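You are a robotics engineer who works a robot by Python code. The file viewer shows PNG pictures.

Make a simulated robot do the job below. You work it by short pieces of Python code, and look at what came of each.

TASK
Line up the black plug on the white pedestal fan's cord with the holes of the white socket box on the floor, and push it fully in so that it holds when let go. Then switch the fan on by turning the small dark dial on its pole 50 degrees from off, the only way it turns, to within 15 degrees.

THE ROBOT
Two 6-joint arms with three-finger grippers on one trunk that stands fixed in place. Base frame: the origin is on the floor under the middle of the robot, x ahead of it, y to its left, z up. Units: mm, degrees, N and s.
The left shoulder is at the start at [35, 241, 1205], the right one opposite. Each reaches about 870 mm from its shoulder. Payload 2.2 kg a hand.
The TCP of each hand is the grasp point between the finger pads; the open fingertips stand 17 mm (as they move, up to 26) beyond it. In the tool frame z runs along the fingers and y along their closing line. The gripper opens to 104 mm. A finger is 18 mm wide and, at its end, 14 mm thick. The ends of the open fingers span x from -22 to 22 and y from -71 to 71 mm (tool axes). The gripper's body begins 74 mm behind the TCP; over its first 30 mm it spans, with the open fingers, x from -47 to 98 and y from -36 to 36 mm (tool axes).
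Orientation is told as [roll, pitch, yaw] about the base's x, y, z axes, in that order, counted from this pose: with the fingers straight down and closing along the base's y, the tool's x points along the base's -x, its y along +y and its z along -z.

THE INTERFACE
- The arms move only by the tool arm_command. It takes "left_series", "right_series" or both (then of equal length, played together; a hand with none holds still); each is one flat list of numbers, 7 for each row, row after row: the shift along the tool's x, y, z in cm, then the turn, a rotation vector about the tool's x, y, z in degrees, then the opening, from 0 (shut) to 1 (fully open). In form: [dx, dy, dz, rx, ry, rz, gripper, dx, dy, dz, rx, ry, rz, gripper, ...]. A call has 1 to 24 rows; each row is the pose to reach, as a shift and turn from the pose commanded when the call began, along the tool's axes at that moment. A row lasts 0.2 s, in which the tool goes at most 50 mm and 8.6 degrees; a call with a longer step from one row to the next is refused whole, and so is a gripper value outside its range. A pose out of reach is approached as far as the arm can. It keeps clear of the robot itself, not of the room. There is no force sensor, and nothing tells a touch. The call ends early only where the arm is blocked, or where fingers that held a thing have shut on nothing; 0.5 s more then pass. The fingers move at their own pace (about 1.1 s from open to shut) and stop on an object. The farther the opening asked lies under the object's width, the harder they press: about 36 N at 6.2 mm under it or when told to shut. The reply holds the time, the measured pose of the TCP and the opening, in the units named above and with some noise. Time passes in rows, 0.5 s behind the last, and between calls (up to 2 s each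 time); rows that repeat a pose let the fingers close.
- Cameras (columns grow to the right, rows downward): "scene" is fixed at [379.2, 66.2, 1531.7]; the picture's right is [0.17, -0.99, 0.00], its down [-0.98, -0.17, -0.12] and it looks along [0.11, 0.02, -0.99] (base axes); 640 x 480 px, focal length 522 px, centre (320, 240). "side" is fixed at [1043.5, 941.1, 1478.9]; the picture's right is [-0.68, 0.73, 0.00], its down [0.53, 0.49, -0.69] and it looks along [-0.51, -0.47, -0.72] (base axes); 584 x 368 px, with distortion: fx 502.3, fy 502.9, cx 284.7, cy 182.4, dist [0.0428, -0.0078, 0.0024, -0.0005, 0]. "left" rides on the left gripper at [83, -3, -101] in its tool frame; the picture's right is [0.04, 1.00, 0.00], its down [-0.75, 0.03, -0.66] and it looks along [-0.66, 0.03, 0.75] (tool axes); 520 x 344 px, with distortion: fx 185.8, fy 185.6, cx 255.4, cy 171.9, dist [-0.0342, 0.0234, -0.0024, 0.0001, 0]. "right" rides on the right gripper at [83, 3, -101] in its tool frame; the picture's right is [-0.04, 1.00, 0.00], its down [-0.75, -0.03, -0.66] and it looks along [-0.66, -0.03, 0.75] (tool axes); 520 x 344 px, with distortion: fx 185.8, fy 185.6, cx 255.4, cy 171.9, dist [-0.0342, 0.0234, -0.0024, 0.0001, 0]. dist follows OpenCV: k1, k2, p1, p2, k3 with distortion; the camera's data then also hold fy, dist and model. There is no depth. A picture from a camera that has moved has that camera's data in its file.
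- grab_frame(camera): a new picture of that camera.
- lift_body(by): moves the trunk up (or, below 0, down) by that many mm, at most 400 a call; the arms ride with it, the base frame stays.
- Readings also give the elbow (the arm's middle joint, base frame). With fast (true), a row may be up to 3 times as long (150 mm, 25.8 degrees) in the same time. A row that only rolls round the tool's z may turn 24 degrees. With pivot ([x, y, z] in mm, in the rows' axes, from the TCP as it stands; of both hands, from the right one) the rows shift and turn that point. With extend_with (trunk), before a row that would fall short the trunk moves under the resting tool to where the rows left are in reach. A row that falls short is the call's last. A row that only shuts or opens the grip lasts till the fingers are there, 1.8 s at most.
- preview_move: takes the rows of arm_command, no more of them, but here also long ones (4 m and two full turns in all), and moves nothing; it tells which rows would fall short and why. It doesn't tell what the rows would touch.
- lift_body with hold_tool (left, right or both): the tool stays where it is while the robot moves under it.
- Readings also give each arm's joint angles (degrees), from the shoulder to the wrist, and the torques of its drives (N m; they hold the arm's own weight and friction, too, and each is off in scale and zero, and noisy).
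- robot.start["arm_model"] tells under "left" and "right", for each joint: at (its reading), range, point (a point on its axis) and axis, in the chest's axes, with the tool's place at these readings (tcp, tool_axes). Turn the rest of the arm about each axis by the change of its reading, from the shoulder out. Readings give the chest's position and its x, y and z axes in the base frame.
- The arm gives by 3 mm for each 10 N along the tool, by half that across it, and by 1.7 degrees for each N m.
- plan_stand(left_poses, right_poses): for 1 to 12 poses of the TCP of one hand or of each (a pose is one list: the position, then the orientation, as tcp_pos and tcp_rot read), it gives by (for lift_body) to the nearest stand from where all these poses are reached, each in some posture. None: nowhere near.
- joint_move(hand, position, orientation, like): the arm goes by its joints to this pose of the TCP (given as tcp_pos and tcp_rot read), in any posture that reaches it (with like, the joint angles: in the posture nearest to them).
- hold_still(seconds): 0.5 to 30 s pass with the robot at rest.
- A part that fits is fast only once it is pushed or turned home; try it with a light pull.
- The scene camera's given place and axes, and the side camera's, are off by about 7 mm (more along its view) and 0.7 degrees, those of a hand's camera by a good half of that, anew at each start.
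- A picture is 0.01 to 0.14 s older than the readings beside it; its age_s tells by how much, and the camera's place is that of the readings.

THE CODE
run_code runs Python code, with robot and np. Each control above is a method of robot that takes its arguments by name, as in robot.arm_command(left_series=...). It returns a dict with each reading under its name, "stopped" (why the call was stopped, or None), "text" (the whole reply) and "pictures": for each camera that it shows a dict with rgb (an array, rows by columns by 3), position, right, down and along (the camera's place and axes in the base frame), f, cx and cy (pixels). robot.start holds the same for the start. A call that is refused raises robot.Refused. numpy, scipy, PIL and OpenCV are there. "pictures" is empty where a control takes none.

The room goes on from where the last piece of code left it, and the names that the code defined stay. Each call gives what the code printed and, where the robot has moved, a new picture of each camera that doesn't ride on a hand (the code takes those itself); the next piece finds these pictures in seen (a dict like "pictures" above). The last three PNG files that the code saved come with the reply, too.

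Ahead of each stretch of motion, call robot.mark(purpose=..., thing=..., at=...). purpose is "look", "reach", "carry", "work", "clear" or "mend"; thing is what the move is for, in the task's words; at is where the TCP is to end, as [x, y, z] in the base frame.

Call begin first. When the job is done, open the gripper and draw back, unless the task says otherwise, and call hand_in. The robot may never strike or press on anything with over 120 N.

Request:
begin()

```text
The code runs in /workdir/runs/start0.
time: 0.0
left_tcp_pos: [324.9, 398.8, 873.2]
left_tcp_rot: [0.1, 0.0, -0.1]
left_grip_width: 104.2
left_joint angles: [-4.1, 62.6, 0.0, 126.8, 63.3, -99.8, 32.6]
left_joint torques: [7.69, 12.5, 1.23, 2.89, 0.0, -0.04, 0.05]
left_elbow: [44.0, 544.8, 1043.8]
right_tcp_pos: [628.6, -241.3, 854.4]
right_tcp_rot: [0.0, -0.1, -0.1]
right_grip_width: 103.9
right_joint angles: [52.8, 0.0, 0.0, 57.1, 0.0, -106.7, 0.0]
right_joint torques: [22.04, 0.36, 2.58, 6.96, 0.22, 0.18, 0.0]
right_elbow: [318.2, -240.2, 1006.2]
trunk travel left (down, up): [-398.0, 344.0]
chest position: [14.8, 0.0, 1205.7]
chest axes: [[0.9984, 0.0, -0.057], [0.0, 1.0, -0.0001], [0.057, 0.0001, 0.9984]]
at 0 s; pictures: scene, side
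```

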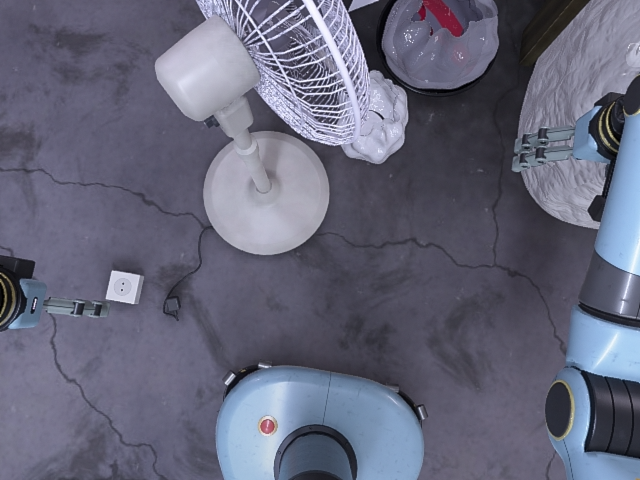

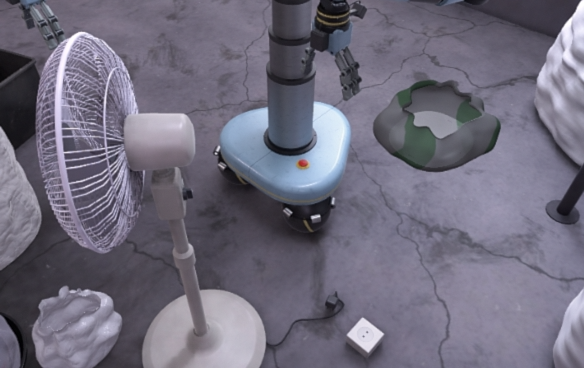

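```python
from PIL import Image
import cv2, json
s=robot.start
print({k:v for k,v in s.items() if k not in('pictures',)})
for k,p in s['pictures'].items():
    print(k,{a:b for a,b in p.items() if a!='rgb'})
def crop(p,box,scale,name):
    im=Image.fromarray(p['rgb']).crop(box)
    im=im.resize((int(im.width*scale),int(im.height*scale)),Image.BICUBIC); im.save(name)
crop(s['pictures']['scene'],(90,240,220,340),8,'a.png')
crop(s['pictures']['side'],(290,270,410,368),8,'b.png')
crop(s['pictures']['side'],(130,140,230,240),8,'c.png')
```

```text
{'stopped': None, 'text': 'time: 0.0\nleft_tcp_pos: [324.9, 398.8, 873.2]\nleft_tcp_rot: [0.1, 0.0, -0.1]\nleft_grip_width: 104.2\nleft_joint angles: [-4.1, 62.6, 0.0, 126.8, 63.3, -99.8, 32.6]\nleft_joint torques: [7.69, 12.5, 1.23, 2.89, 0.0, -0.04, 0.05]\nleft_elbow: [44.0, 544.8, 1043.8]\nright_tcp_pos: [628.6, -241.3, 854.4]\nright_tcp_rot: [0.0, -0.1, -0.1]\nright_grip_width: 103.9\nright_joint angles: [52.8, 0.0, 0.0, 57.1, 0.0, -106.7, 0.0]\nright_joint torques: [22.04, 0.36, 2.58, 6.96, 0.22, 0.18, 0.0]\nright_elbow: [318.2, -240.2, 1006.2]\ntrunk travel left (down, up): [-398.0, 344.0]\nchest position: [14.8, 0.0, 1205.7]\nchest axes: [[0.9984, 0.0, -0.057], [0.0, 1.0, -0.0001], [0.057, 0.0001, 0.9984]]', 'time': 0.0, 'left_tcp_pos': [324.9, 398.8, 873.2], 'left_tcp_rot': [0.1, 0.0, -0.1], 'left_grip_width': 104.2, 'left_joint angles': [-4.1, 62.6, 0.0, 126.8, 63.3, -99.8, 32.6], 'left_joint torques': [7.69, 12.5, 1.23, 2.89, 0.0, -0.04, 0.05], 'left_elbow': [44.0, 544.8, 1043.8], 'right_tcp_pos': [628.6, -241.3, 854.4], 'right_tcp_rot': [0.0, -0.1, -0.1], 'right_grip_width': 103.9, 'right_joint angles': [52.8, 0.0, 0.0, 57.1, 0.0, -106.7, 0.0], 'right_joint torques': [22.04, 0.36, 2.58, 6.96, 0.22, 0.18, 0.0], 'right_elbow':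 [318.2, -240.2, 1006.2], 'trunk travel left (down, up)': [-398.0, 344.0], 'chest position': [14.8, 0.0, 1205.7], 'chest axes': [[0.9984, 0.0, -0.057], [0.0, 1.0, -0.0001], [0.057, 0.0001, 0.9984]], 'arm_model': {'left': {'at': [-4.13, 62.58, 0.0, 126.8, 63.27, -99.8, 32.56], 'range': [[-66.0, 170.0], [-23.0, 147.0], [0.0, 0.0], [2.0, 144.0], [-164.0, 164.0], [-115.0, 115.0], [-172.0, 172.0]], 'point': [[19.5, 170.0, 0.3], [19.5, 241.0, 0.3], [16.1, 332.4, -47.0], [38.5, 545.7, -159.5], [138.9, 513.4, -149.9], [315.2, 398.9, -103.0], [318.4, 398.9, -158.0]], 'axis': [[0.0, -1.0, -0.0001], [0.9974, 0.0, -0.0717], [0.0, 0.0, 0.0], [-0.0636, -0.4604, -0.8855], [-0.8185, 0.5317, -0.2176], [-0.5386, -0.842, -0.0316], [-0.0579, -0.0004, 0.9983]], 'slides': [False, False, False, False, False, False, False], 'tcp': [327.5, 398.9, -314.9], 'tool_axes': [[-0.9983, 0.0016, -0.0579], [0.0016, 1.0, 0.0005], [0.0579, 0.0004, -0.9983]]}, 'right': {'at': [52.85, 0.0, 0.0, 57.07, 0.0, -106.69, 0.0], 'range': [[-66.0, 170.0], [-23.0, 147.0], [0.0, 0.0], [2.0, 144.0], [-164.0, 164.0], [-115.0, 115.0], [-172.0, 172.0]], 'point': [[19.5, -170.4, 0.2], [19.5, -241.4, 0.2], [101.6, -241.4, -62.0], [311.5, -241.3, -182.7], [417.2, -241.3, -176.7], [619.7, -241.3, -103.2], [622.8, -241.3, -158.2]], 'axis': [[0.0, -1.0, -0.0001], [-0.6036, 0.0001, -0.7973], [0.0, 0.0, 0.0], [0.0, -1.0, -0.0001], [0.94, 0.0, 0.3411], [0.0, -1.0, -0.0001], [0.0567, 0.0001, -0.9984]], 'slides': [False, False, False, False, False, False, False], 'tcp': [631.7, -241.3, -315.1], 'tool_axes': [[-0.9984, 0.0001, -0.0567], [0.0001, 1.0, 0.0001], [0.0567, 0.0001, -0.9984]]}}}
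scene {'position': array([ 379.2,   66.2, 1531.7]), 'right': array([ 0.1674, -0.9859,  0.    ]), 'down': array([-0.9792, -0.1663, -0.1159]), 'along': array([ 0.1143,  0.0194, -0.9933]), 'f': 522.3, 'cx': 320.0, 'cy': 240.0, 'age_s': 0.113}
right {'position': array([ 545.3, -237.5,  955.7]), 'right': array([ 4.010e-02,  9.992e-01, -2.000e-04]), 'down': array([ 0.7536, -0.0301,  0.6567]), 'along': array([ 0.6561, -0.0265, -0.7542]), 'f': 185.8, 'cx': 255.4, 'cy': 171.9, 'fy': 185.6, 'dist': array([-0.0342,  0.0234, -0.0024,  0.0001,  0.    ]), 'model': 'radial', 'age_s': 0.018}
left {'position': array([240.3, 397. , 972.3]), 'right': array([-3.730e-02,  9.993e-01,  8.000e-04]), 'down': array([0.7542, 0.0276, 0.6561]), 'along': array([ 0.6556,  0.025 , -0.7547]), 'f': 185.8, 'cx': 255.4, 'cy': 171.9, 'fy': 185.6, 'dist': array([-0.0342,  0.0234, -0.0024,  0.0001,  0.    ]), 'model': 'radial', 'age_s': 0.017}
side {'position': array([1043.5,  941.1, 1478.9]), 'right': array([-0.6831,  0.7303,  0.    ]), 'down': array([ 0.5255,  0.4915, -0.6945]), 'along': array([-0.5072, -0.4744, -0.7195]), 'f': 502.3, 'cx': 284.7, 'cy': 182.4, 'fy': 502.9, 'dist': array([ 0.0428, -0.0078,  0.0024, -0.0005,  0.    ]), 'model': 'radial', 'age_s': 0.125}
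at 0 s; pictures: a.png, b.png, c.png
```

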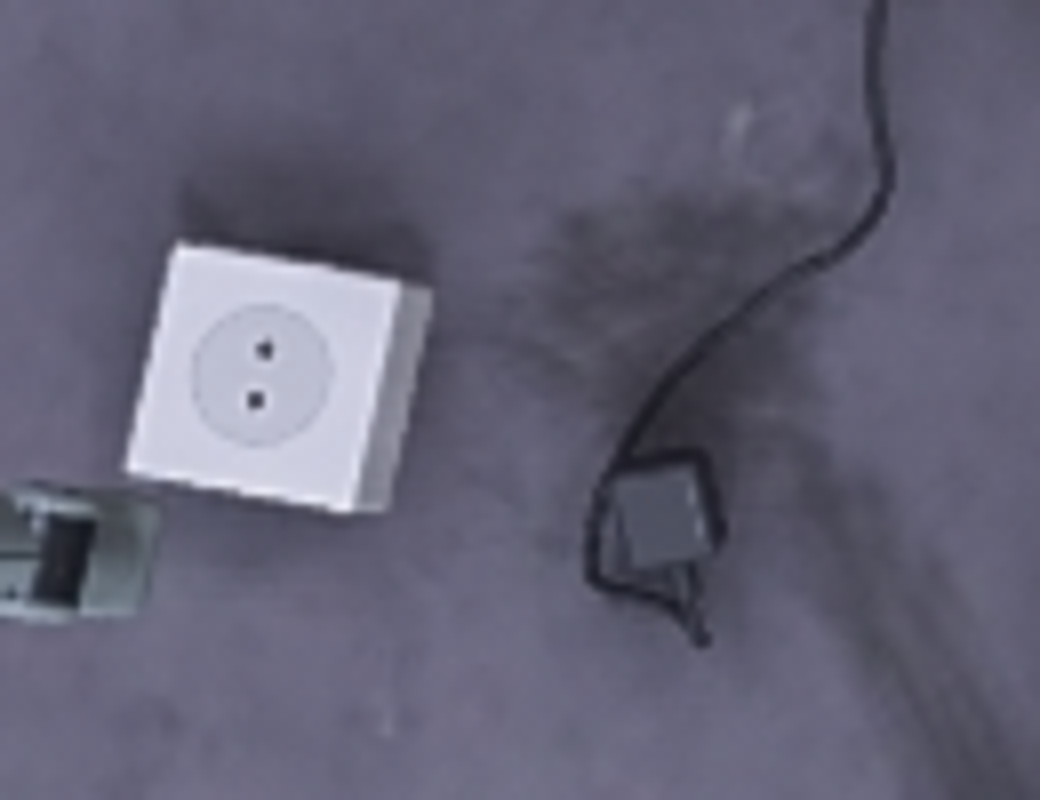

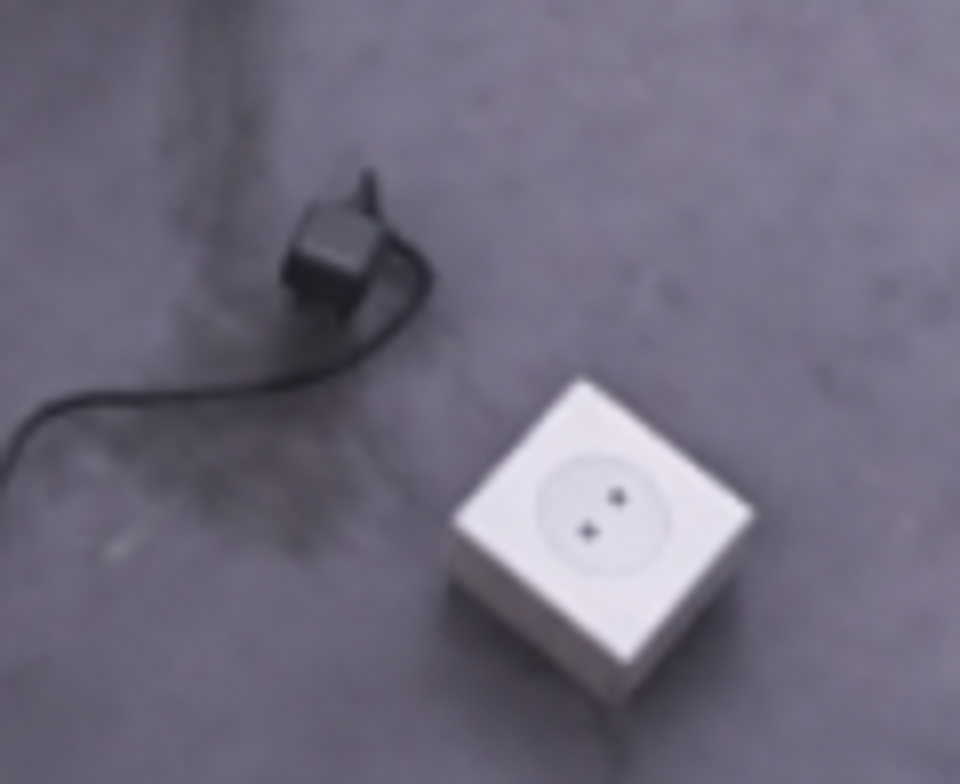

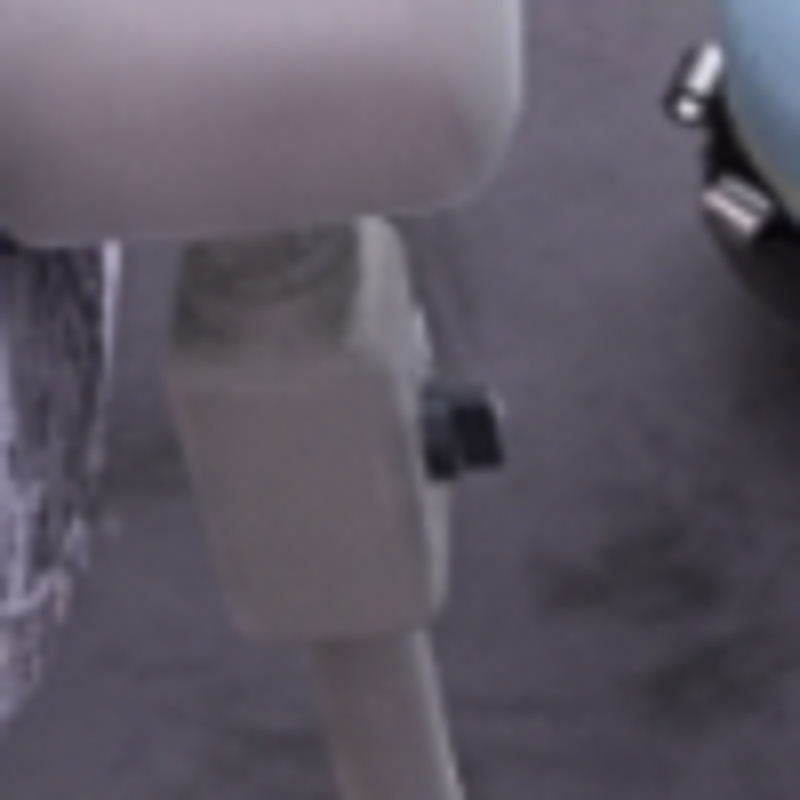

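```python
from scipy.spatial.transform import Rotation as Rot
def KD(p):
    K=np.array([[p['f'],0,p['cx']],[0,p.get('fy',p['f']),p['cy']],[0,0,1.]])
    return K,np.array(p.get('dist',np.zeros(5)),float)
def camR(p):
    M=np.array([p['right'],p['down'],p['along']],float).T
    u,_,v=np.linalg.svd(M); return u@v
def ray(p,uv):
    K,D=KD(p)
    n=cv2.undistortPointsIter(np.array([[uv]],float),K,D,None,None,(3,50,1e-9))[0,0]
    d=camR(p)@np.array([n[0],n[1],1]); return np.array(p['position'],float),d/np.linalg.norm(d)
def onz(p,uv,z):
    o,d=ray(p,uv); return o+d*(z-o[2])/d[2]
def proj(p,X):
    K,D=KD(p); X=np.atleast_2d(X).astype(float)
    Xc=(X-p['position'])@camR(p)
    return cv2.projectPoints(Xc,np.zeros(3),np.zeros(3),K,D)[0][:,0]
def tri(obs):
    A=np.zeros((3,3));b=np.zeros(3)
    rs=[ray(p,uv) for p,uv in obs]
    for o,d in rs:
        M=np.eye(3)-np.outer(d,d);A+=M;b+=M@o
    X=np.linalg.solve(A,b)
    return X,[round(float(np.linalg.norm(np.cross(X-o,d))),1) for o,d in rs]
def cc(x0,y0,sc,u,v): return (x0+u/sc-0.5,y0+v/sc-0.5)
np.set_printoptions(precision=2,suppress=True)
S=s['pictures']['scene'];D_=s['pictures']['side']
a=lambda u,v:cc(90,240,8,u,v); b=lambda u,v:cc(290,270,8,u,v)
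for n,u1,u2 in [('hole far',a(265,349),b(587,530)),('hole near',a(255,400),b(617,497)),
 ('c far left',a(177,241),b(628,663)),('c far right',a(400,283),b(453,520)),('c near right',a(353,512),b(582,377)),('c near left',a(125,470),b(755,513)),
 ('plug top',a(660,515),b(338,235)),('relief',a(703,640),b(368,175))]:
    print(n,*tri([(S,u1),(D_,u2)]))
print('dial',*tri([(S,(210,123)),(D_,cc(130,140,8,475,430))]))
crop(S,(170,70,290,190),8,'a.png')
crop(s['pictures']['left'],(0,0,520,344),2,'b.png')
crop(s['pictures']['right'],(0,0,520,344),2,'c.png')
```

```text
hole far [340.95 618.97  52.87] [7.4, 7.4]
hole near [322.52 618.97  52.71] [7.0, 7.0]
c far left [372.02 660.08  48.93] [6.1, 6.1]
c far right [371.38 578.43  49.3 ] [7.0, 7.0]
c near right [289.64 578.06  49.45] [6.8, 6.8]
c near left [290.43 660.2   49.75] [6.7, 6.7]
plug top [307.49 470.14  52.52] [7.5, 7.5]
relief [265.22 453.14  28.41] [7.2, 7.2]
dial [644.51 294.06 686.34] [5.5, 5.5]
at 0 s; pictures: a.png, b.png, c.png
```

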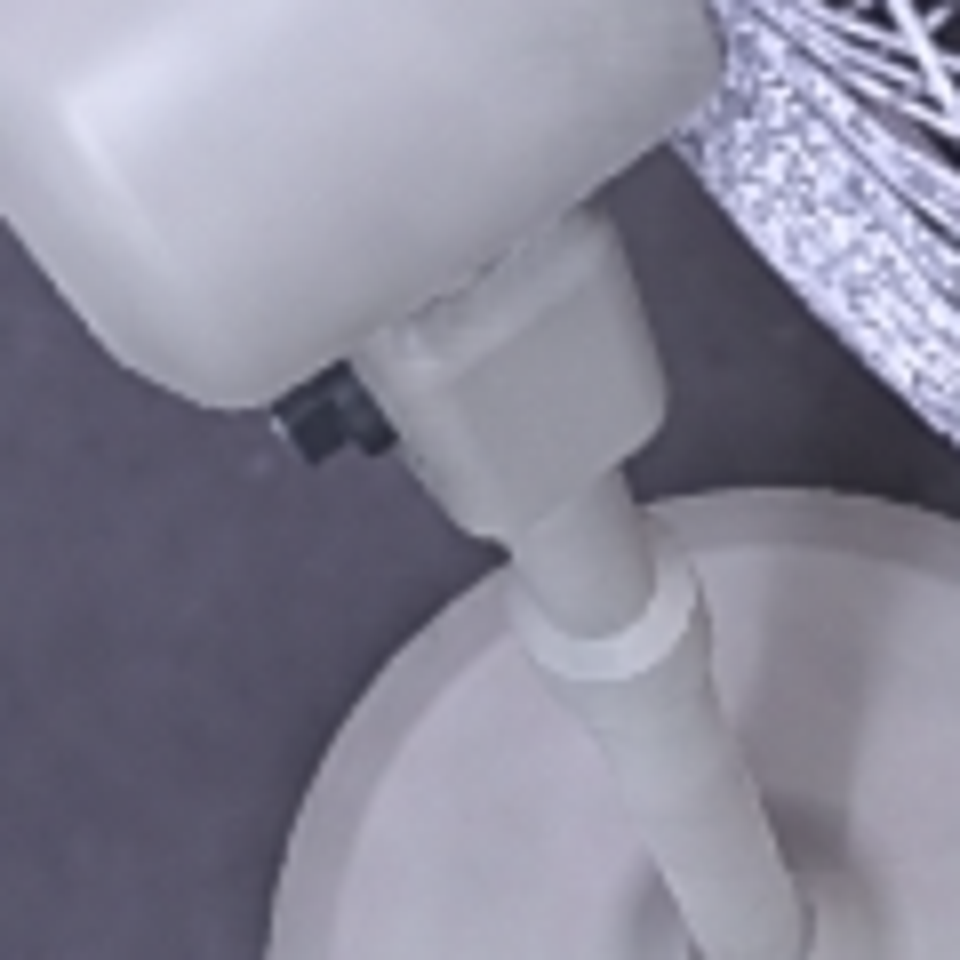

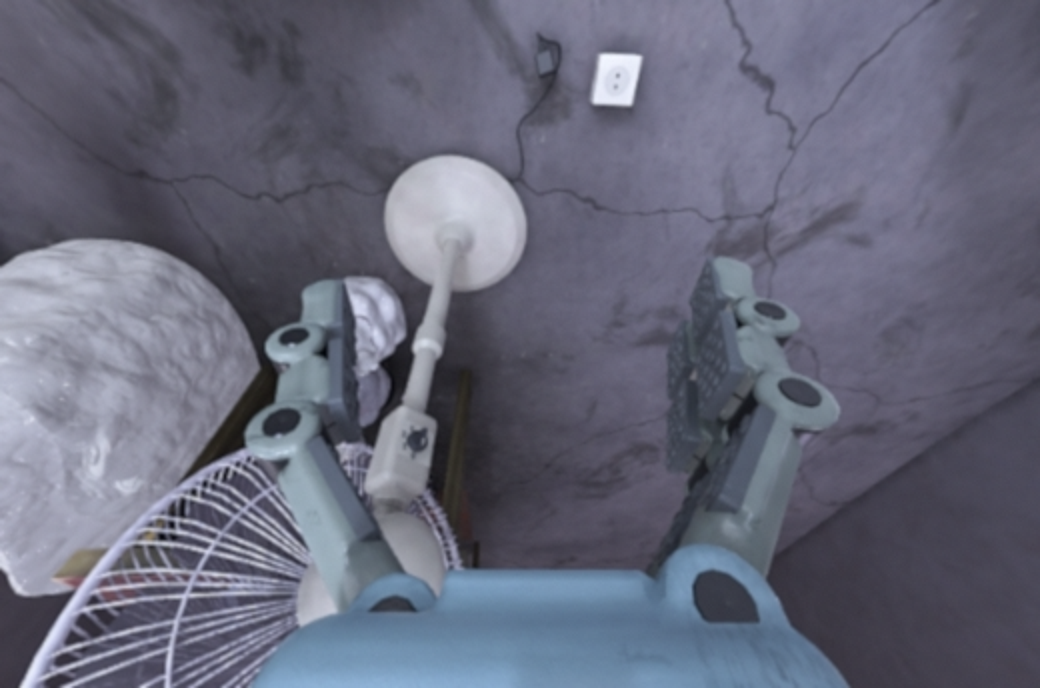

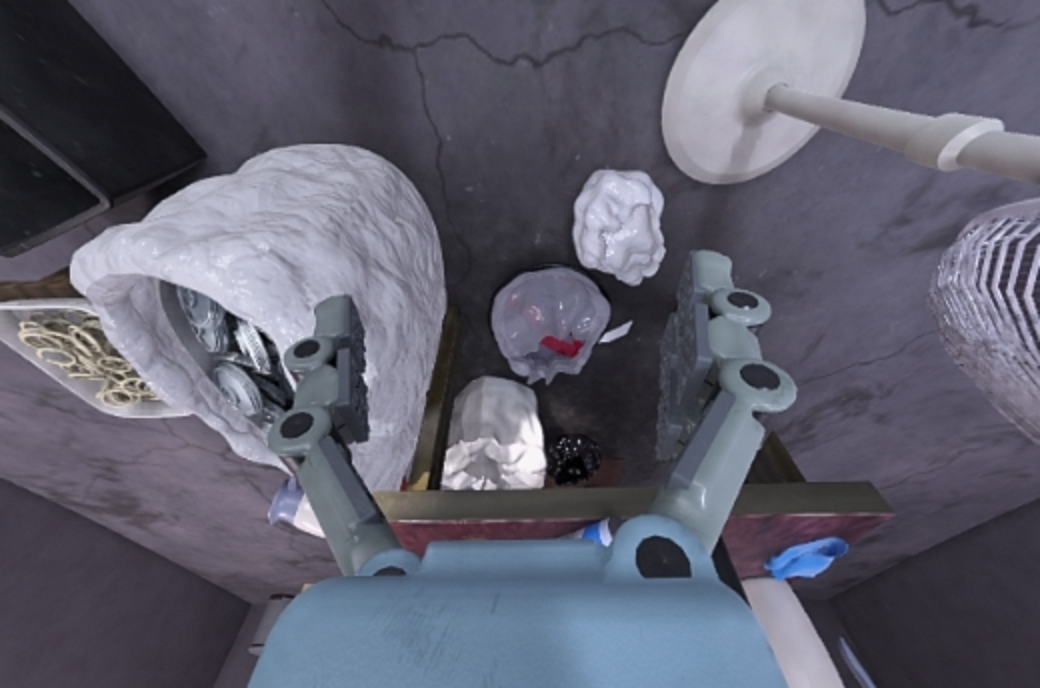

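```python
L0=s['pictures']['left'];R0=s['pictures']['right']
def avg(cam,n=6):
    ps=[robot.grab_frame(camera=cam) for _ in range(n)]
    p=dict(ps[-1]['pictures'][cam])
    p['rgb']=np.clip(np.mean([q['pictures'][cam]['rgb'].astype(float) for q in ps],0),0,255).astype(np.uint8)
    for k in('position','right','down','along'):
        p[k]=np.mean([q['pictures'][cam][k] for q in ps],0)
    return p,ps
p,ps=avg('left',3)
print(ps[-1]['text'])
for yaw in (0,20,90,110,-70,-90):
    try:
        r=robot.plan_stand(left_poses=[[307,470,35,0,0,yaw],[331,619,65,0,0,yaw]])
        print(yaw,r['text'])
    except Exception as e: print(yaw,e)
crop(p,(250,5,335,65),12,'a.png')
crop(p,(175,190,235,260),12,'b.png')
print('sack base',onz(S,(521,150),0),onz(S,(560,215),0),onz(R0,(221,150),0))
print('small sack',onz(S,(378,120),100))
```

```text
taken
0 by: None
20 by: None
90 by: None
110 by: None
-70 by: None
-90 by: None
sack base [ 925.99 -455.26    0.  ] [ 748.41 -593.9     0.  ] [1188.57 -476.69    0.  ]
small sack [909.23 -10.63 100.  ]
at 0 s; pictures: scene, side, a.png, b.png
```

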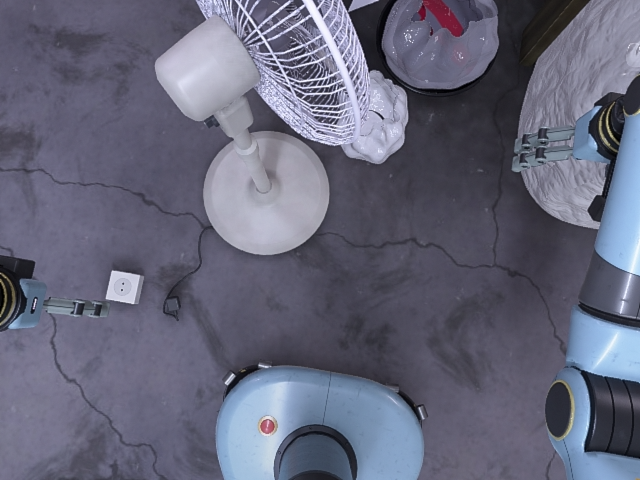

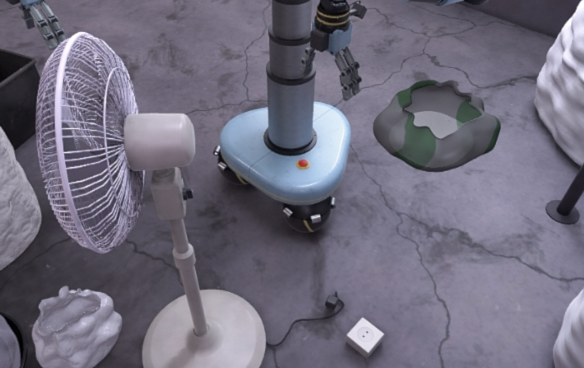

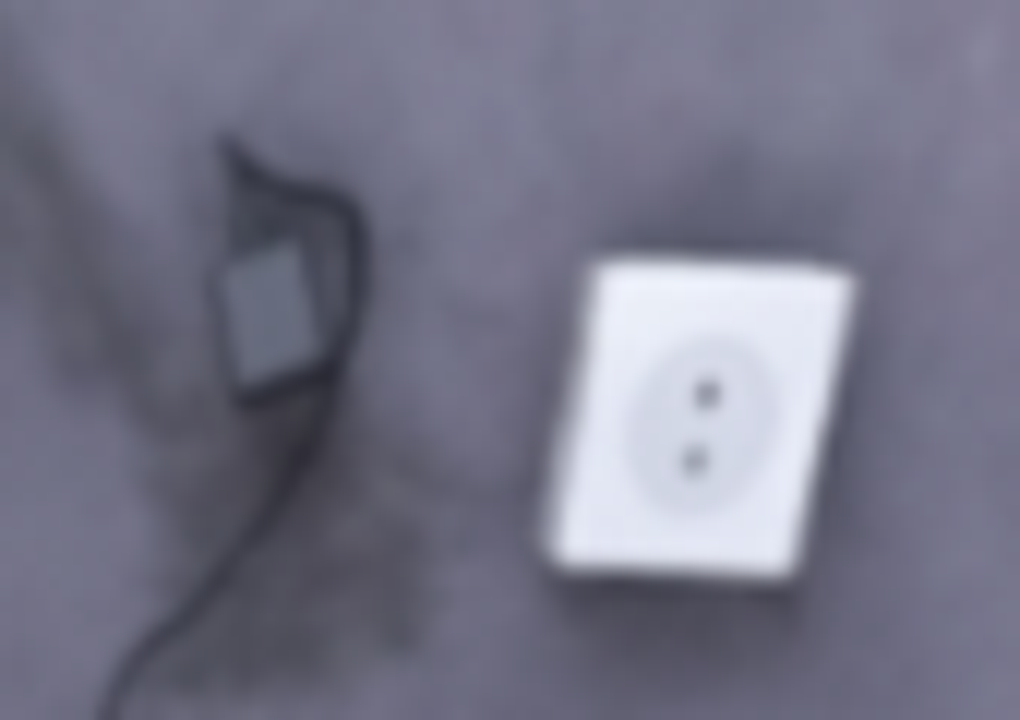

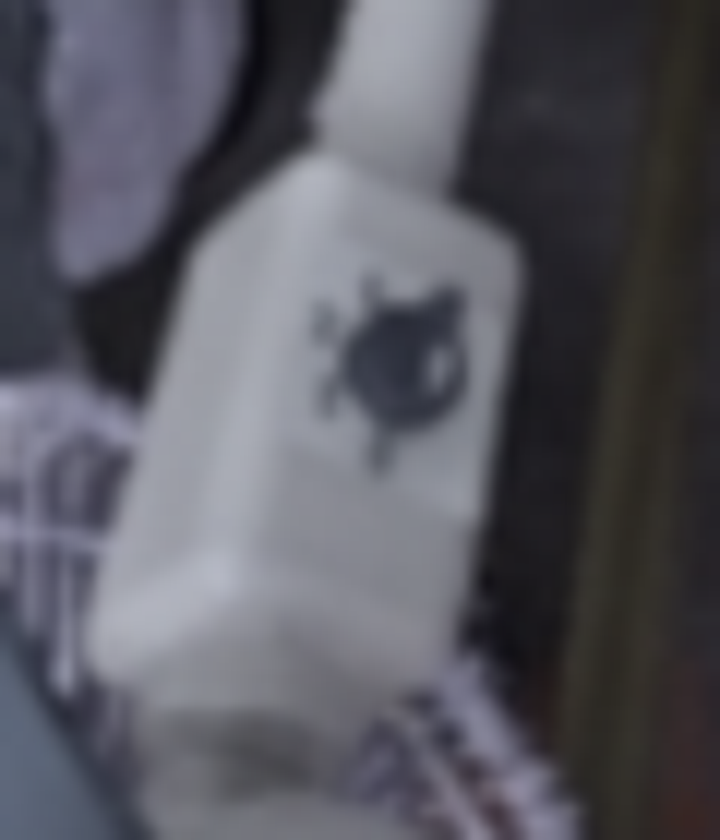

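```python
import time
def ps_(poses):
    try: return robot.plan_stand(left_poses=[list(map(float,q)) for q in poses])['text']
    except Exception as e: return str(e)
t=time.time()
for P in ([307,470],[331,619]):
    for z in (35,65,100,150,250):
        print(P,z,ps_([P+[z,0,0,0]]))
print(time.time()-t)
```

```text
[307, 470] 35 by: None
[307, 470] 65 by: None
[307, 470] 100 by: None
[307, 470] 150 by: -300.0
[307, 470] 250 by: -300.0
[331, 619] 35 by: None
[331, 619] 65 by: None
[331, 619] 100 by: None
[331, 619] 150 by: None
[331, 619] 250 by: -300.0
1.2516717910766602
at 0 s; pictures: scene, side
```

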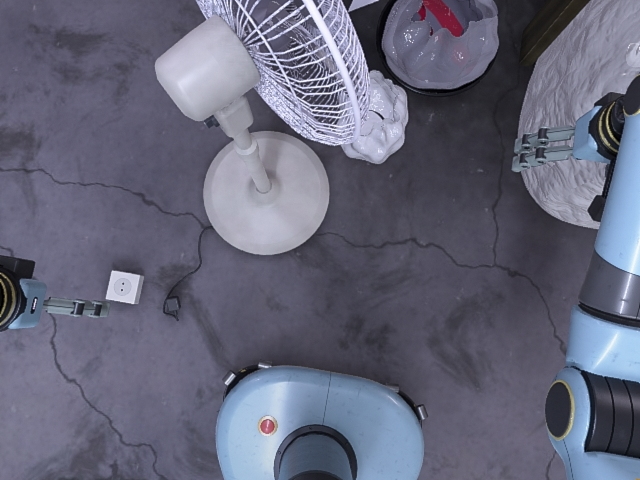

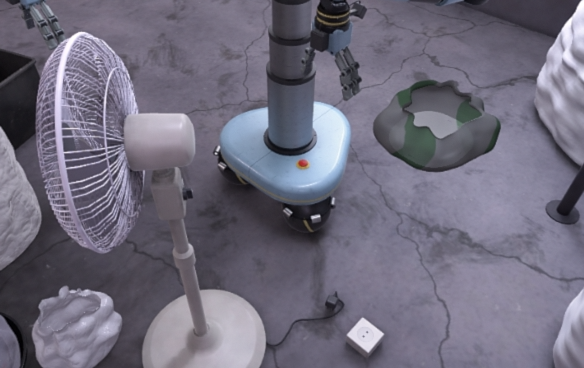

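```python
R_BASE=np.diag([-1.,1,-1])
def rpy2R(r): return Rot.from_euler('xyz',r,degrees=True).as_matrix()@R_BASE
def R2rpy(R): return Rot.from_matrix(R@R_BASE.T).as_euler('xyz',degrees=True)
def row(P0,R0_,P,R,g):
    d=R0_.T@(np.array(P,float)-P0)/10
    rv=Rot.from_matrix(R0_.T@R).as_rotvec(degrees=True)
    return [float(x) for x in list(d)+list(rv)+[g]]
P0=np.array(s['left_tcp_pos']);Rc=rpy2R(s['left_tcp_rot'])
for P,r in [([307,470,35],[0,0,20]),([331,619,65],[0,0,0]),([331,619,65],[0,0,90]),([331,619,65],[0,0,-90]),([331,619,150],[0,0,0])]:
    o=robot.preview_move(left_series=row(P0,Rc,P,rpy2R(r),1))
    print(P,r,o['text'],'\n')
```

```text
[307, 470, 35] [0, 0, 20] left hand would fall short: row 1 (row 1: the arm is stretched; short by 393.0 mm and 9.0 degrees; no clear posture reaches the last pose from here; with extend_with the robot looks for a place from which the rows are in reach) 

[331, 619, 65] [0, 0, 0] left hand would fall short: row 1 (row 1: the arm is stretched; short by 415.0 mm and 0.0 degrees; no clear posture reaches the last pose from here; with extend_with the robot looks for a place from which the rows are in reach) 

[331, 619, 65] [0, 0, 90] left hand would fall short: row 1 (row 1: the arm is stretched; short by 414.0 mm and 44.0 degrees; no clear posture reaches the last pose from here; with extend_with the robot looks for a place from which the rows are in reach) 

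[331, 619, 65] [0, 0, -90] left hand would fall short: row 1 (row 1: the arm is stretched; short by 414.0 mm and 44.0 degrees; no clear posture reaches the last pose from here; with extend_with the robot looks for a place from which the rows are in reach) 

[331, 619, 150] [0, 0, 0] left hand would fall short: row 1 (row 1: the arm is stretched; short by 335.0 mm and 0.0 degrees; the last pose is in reach with the trunk moved by -350.0 mm; with extend_with the robot looks for a place from which the rows are in reach)
at 0 s; pictures: scene, side
```

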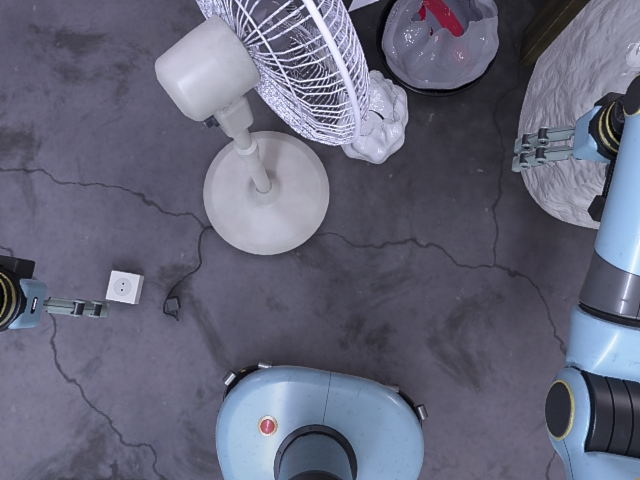

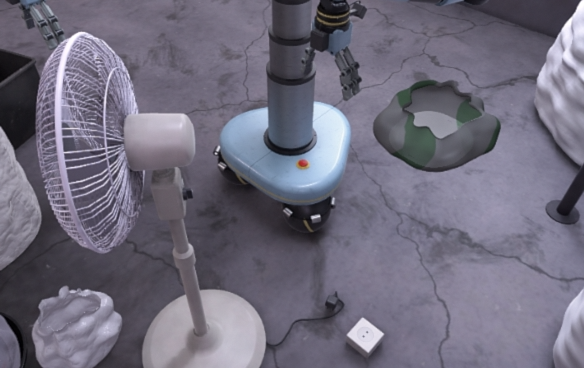

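```python
import re
from scipy.optimize import least_squares
AM=s['arm_model']
def fk(hand,q,full=False):
    m=AM[hand];R=np.eye(3);t=np.zeros(3);pts=[]
    for i in range(7):
        p=np.array(m['point'][i]);ax=np.array(m['axis'][i])
        pts.append(R@p+t)
        if np.linalg.norm(ax)<.5: continue
        Ri=Rot.from_rotvec(ax/np.linalg.norm(ax)*np.radians(q[i]-m['at'][i])).as_matrix()
        t=R@(p-Ri@p)+t;R=R@Ri
    T=np.array(m['tool_axes']).T;u,_,v=np.linalg.svd(T);T=u@v
    if full: return R@np.array(m['tcp'])+t,R@T,np.array(pts)
    return R@np.array(m['tcp'])+t,R@T
def need(P):
    t=robot.preview_move(left_series=row(P0,Rc,P,rpy2R([0,0,0]),1))['text']
    m=re.search(r'trunk moved by (-?[\d.]+)',t)
    if m: return float(m.group(1))
    return None if 'fall short' in t and 'no clear' in t else (0 if 'fall short' not in t else t)
res={}
for xy in ([150,450],[331,619],[307,470],[600,350]):
    out=[]
    for z in range(30,480,30):
        n=need(xy+[z]); out.append((z,n if not isinstance(n,str) else n[60:200]))
    print(xy,out)
```

```text
[150, 450] [(30, -350.0), (60, -350.0), (90, -350.0), (120, -300.0), (150, -300.0), (180, -250.0), (210, -250.0), (240, -200.0), (270, -150.0), (300, -150.0), (330, -100.0), (360, -100.0), (390, 0), (420, 0), (450, 0)]
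[331, 619] [(30, None), (60, None), (90, None), (120, None), (150, -350.0), (180, -350.0), (210, -350.0), (240, -350.0), (270, -300.0), (300, -300.0), (330, -250.0), (360, -250.0), (390, -200.0), (420, -200.0), (450, -150.0)]
[307, 470] [(30, None), (60, -350.0), (90, -350.0), (120, -350.0), (150, -350.0), (180, -300.0), (210, -250.0), (240, -250.0), (270, -200.0), (300, -200.0), (330, -150.0), (360, -150.0), (390, -100.0), (420, -100.0), (450, 0)]
[600, 350] [(30, None), (60, None), (90, None), (120, None), (150, None), (180, None), (210, -350.0), (240, -350.0), (270, -350.0), (300, -350.0), (330, -350.0), (360, -300.0), (390, -300.0), (420, -250.0), (450, -250.0)]
at 0 s; pictures: scene, side
```

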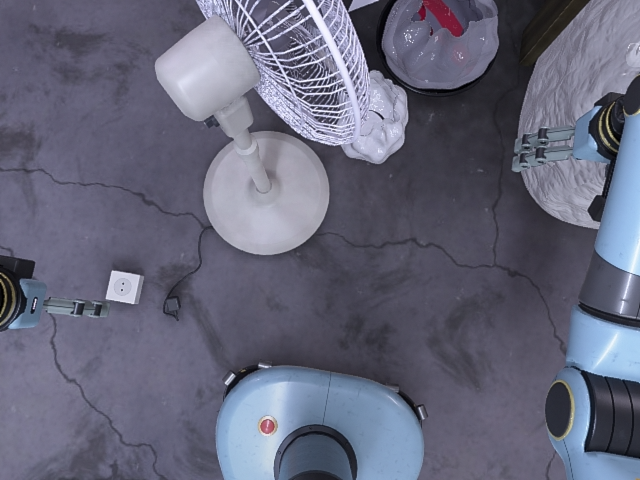

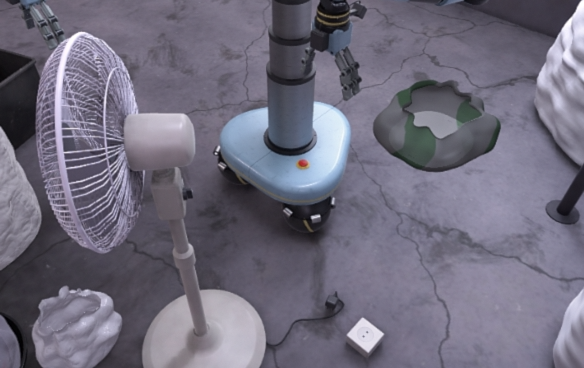

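```python
S0,_=avg('scene',8);D0,_=avg('side',8);L0,_=avg('left',8);R0,_=avg('right',4)
def enh(p,box,scale,name,lo=0,hi=255,gam=1.0,pts=None,lines=None):
    im=Image.fromarray(p['rgb']).crop(box)
    im=im.resize((int(im.width*scale),int(im.height*scale)),Image.BICUBIC)
    A=np.clip((np.array(im).astype(float)-lo)/(hi-lo),0,1)**gam*255
    A=np.ascontiguousarray(A.astype(np.uint8))
    f=lambda q:(int(round((q[0]+.5-box[0])*scale)),int(round((q[1]+.5-box[1])*scale)))
    if pts is not None:
        for q in pts: cv2.circle(A,f(q),3,(255,0,0),-1)
    if lines is not None:
        for q,r in lines: cv2.line(A,f(q),f(r),(0,255,0),1,cv2.LINE_AA)
    if name: Image.fromarray(A).save(name)
    return A
robot.mark(purpose='reach',thing='black plug',at=[325,399,475])
o=robot.lift_body(by=-398)
print(o['text'])
L1,_=avg('left',6)
enh(L1,(0,0,520,344),2,'a.png')
enh(D0,(315,283,355,323),20,'b.png',10,150)
enh(S0,(152,286,192,326),20,'c.png',10,150)
```

```text
time: 5.4
left_tcp_pos: [281.0, 398.6, 399.2]
left_tcp_rot: [0.0, 19.5, -0.2]
left_grip_width: 104.2
left_joint angles: [-11.9, 84.0, 0.0, 131.2, 71.8, -78.4, 41.8]
left_joint torques: [3.98, 9.83, 1.37, 2.33, 0.32, -0.53, -0.01]
left_elbow: [139.5, 582.8, 751.4]
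right_tcp_pos: [587.3, -241.4, 331.4]
right_tcp_rot: [-0.3, 13.8, 0.0]
right_grip_width: 103.9
right_joint angles: [54.7, -0.1, 0.0, 75.2, -0.4, -115.4, 0.0]
right_joint torques: [16.58, 0.4, 1.59, 6.44, 0.12, -0.43, 0.03]
right_elbow: [321.4, -242.9, 502.9]
trunk travel left (down, up): [0.0, 742.0]
chest position: [122.6, 0.5, 807.6]
chest axes: [[0.8805, 0.0, -0.474], [0.0, 1.0, -0.0001], [0.474, 0.0001, 0.8805]]
the left hand was carried 44.0 mm aside
the right hand was carried 42.0 mm aside
at 5 s; pictures: scene, side, a.png, b.png, c.png
```

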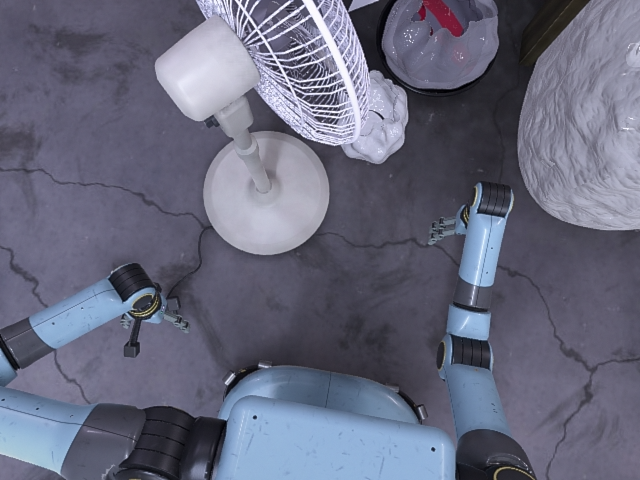

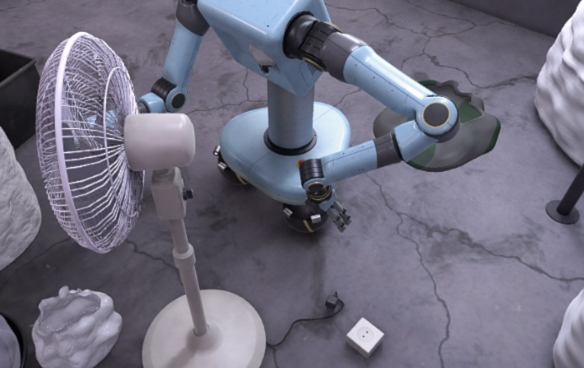

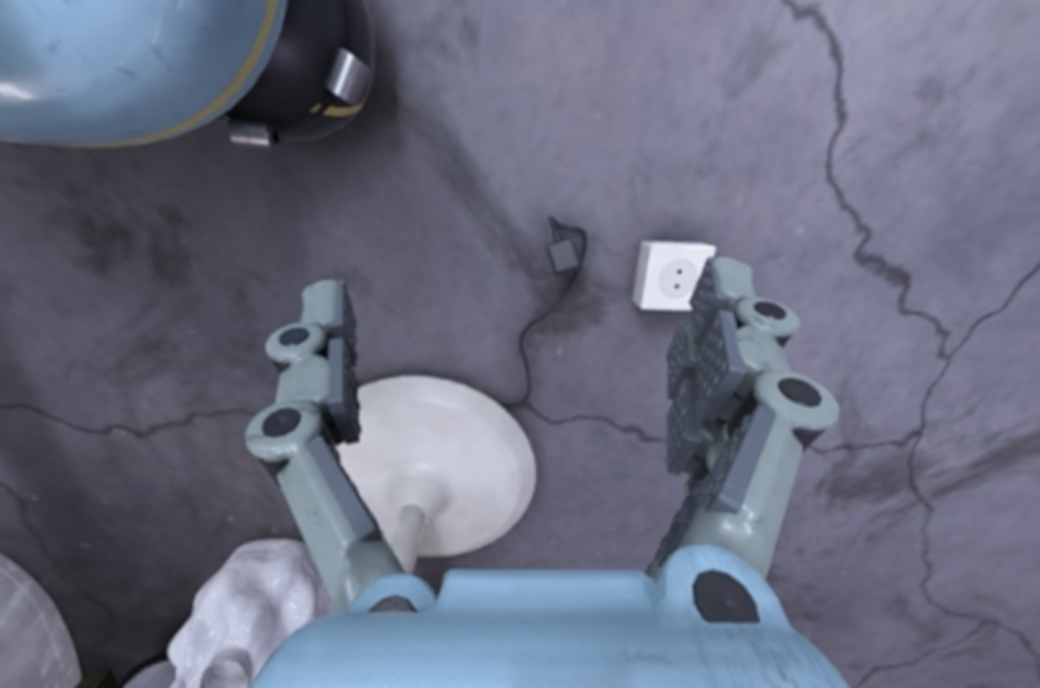

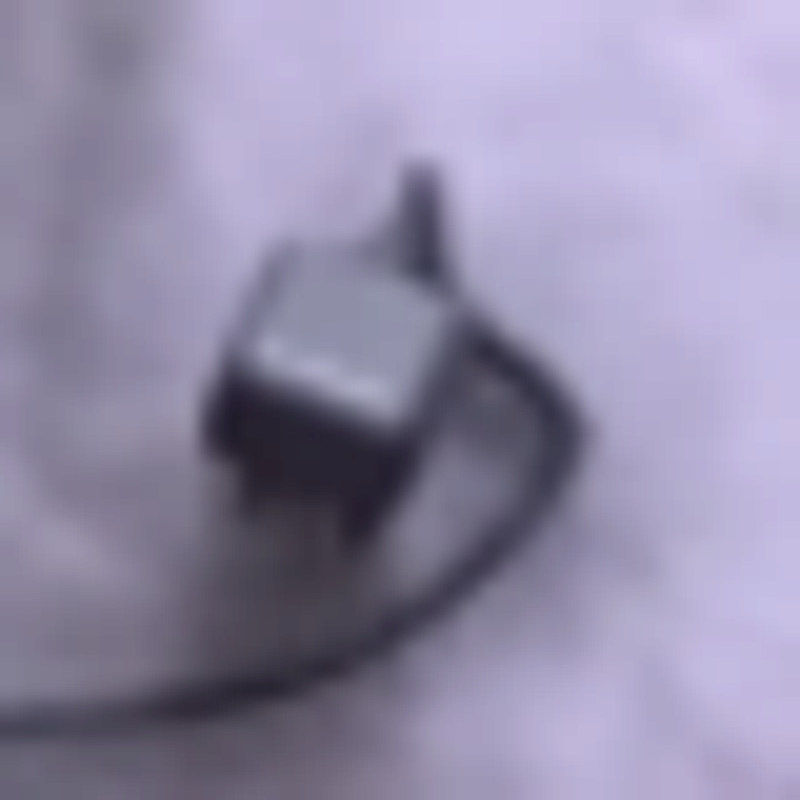

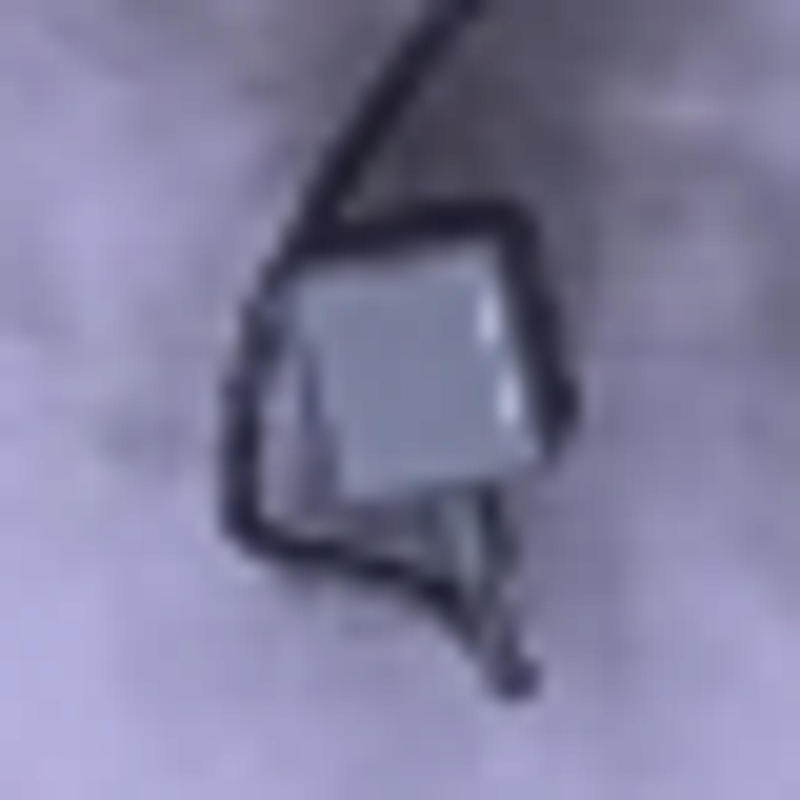

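```python
enh(L1,(262,100,306,146),20,'a.png',10,170)
enh(L1,(310,112,365,162),16,'b.png',100,255)
last=o
P0=np.array(o['left_tcp_pos']);Rc=rpy2R(o['left_tcp_rot'])
def chest(o): 
    A=np.array(o['chest axes']).T;u,_,v=np.linalg.svd(A)
    return np.array(o['chest position']),u@v
def ik(P,R,q0,ch,hand='left'):
    c,A=ch;Pc=A.T@(np.array(P)-c);Rt=A.T@R
    idx=[0,1,3,4,5,6];rg=np.array(AM[hand]['range'])[idx]
    def f(x):
        q=np.zeros(7);q[idx]=x;p,r=fk(hand,q)
        return np.r_[p-Pc,Rot.from_matrix(r.T@Rt).as_rotvec(degrees=True)*4]
    r=least_squares(f,np.clip(np.array(q0)[idx],rg[:,0]+.1,rg[:,1]-.1),bounds=(rg[:,0],rg[:,1]))
    q=np.zeros(7);q[idx]=r.x;return q,np.linalg.norm(r.fun)
q0=o['left_joint angles']
for P,r in [([307,470,35],[0,0,20]),([307,470,35],[0,-20,20]),([307,470,35],[0,-35,20]),([331,619,65],[0,0,90]),([331,619,65],[0,-10,90]),([331,619,65],[0,-15,90]),([331,619,65],[0,-20,90]),([331,619,65],[0,-25,90]),([331,619,65],[0,20,-90]),([307,470,35],[0,35,-160])]:
    print(P,r,*ik(P,rpy2R(r),q0,chest(o)))
    print('   ',robot.preview_move(left_series=row(P0,Rc,P,rpy2R(r),1))['text'])
```

```text
[307, 470, 35] [0, 0, 20] [ 18.1   24.     0.    52.13  33.66 -46.26  -0.22] 1.0181378741525863e-12
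    every row is in reach
[307, 470, 35] [0, -20, 20] [  8.77  22.21   0.    57.59  30.56 -21.47   3.93] 3.1158544128244105e-13
    every row is in reach
[307, 470, 35] [0, -35, 20] [  7.36  19.35   0.    51.58 -12.89   1.19  45.1 ] 5.822227769342757e-13
    every row is in reach
[331, 619, 65] [0, 0, 90] [ 42.14  34.17   0.    10.55  54.77 -40.87  34.15] 7.390759495236224
    left hand would fall short: row 1 (row 1: the arm is stretched; short by 10.0 mm and 2.0 degrees; no clear posture reaches the last pose from here; with extend_with the robot looks for a place from which the rows are in reach)
[331, 619, 65] [0, -10, 90] [ 31.71  32.48   0.    29.35  37.13 -39.19  57.6 ] 6.079535159727458e-12
    every row is in reach
[331, 619, 65] [0, -15, 90] [ 28.75  31.31   0.    34.88  26.83 -38.49  68.15] 2.9103840819002664e-13
    every row is in reach
[331, 619, 65] [0, -20, 90] [ 27.16  29.89   0.    37.96  16.19 -38.03  77.69] 2.0109525576618864e-13
    every row is in reach
[331, 619, 65] [0, -25, 90] [ 26.49  28.27   0.    39.36   5.32 -37.86  86.65] 1.6209013143776575e-13
    every row is in reach
[331, 619, 65] [0, 20, -90] [  27.19   29.89    0.     37.94   16.18  -38.03 -102.32] 5.042263216006648e-13
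    every row is in reach
[307, 470, 35] [0, 35, -160] [-66.   125.92   0.   103.92 -25.97 -30.42 -10.07] 220.86734850938353
    every row is in reach
at 5 s; pictures: scene, side, a.png, b.png
```

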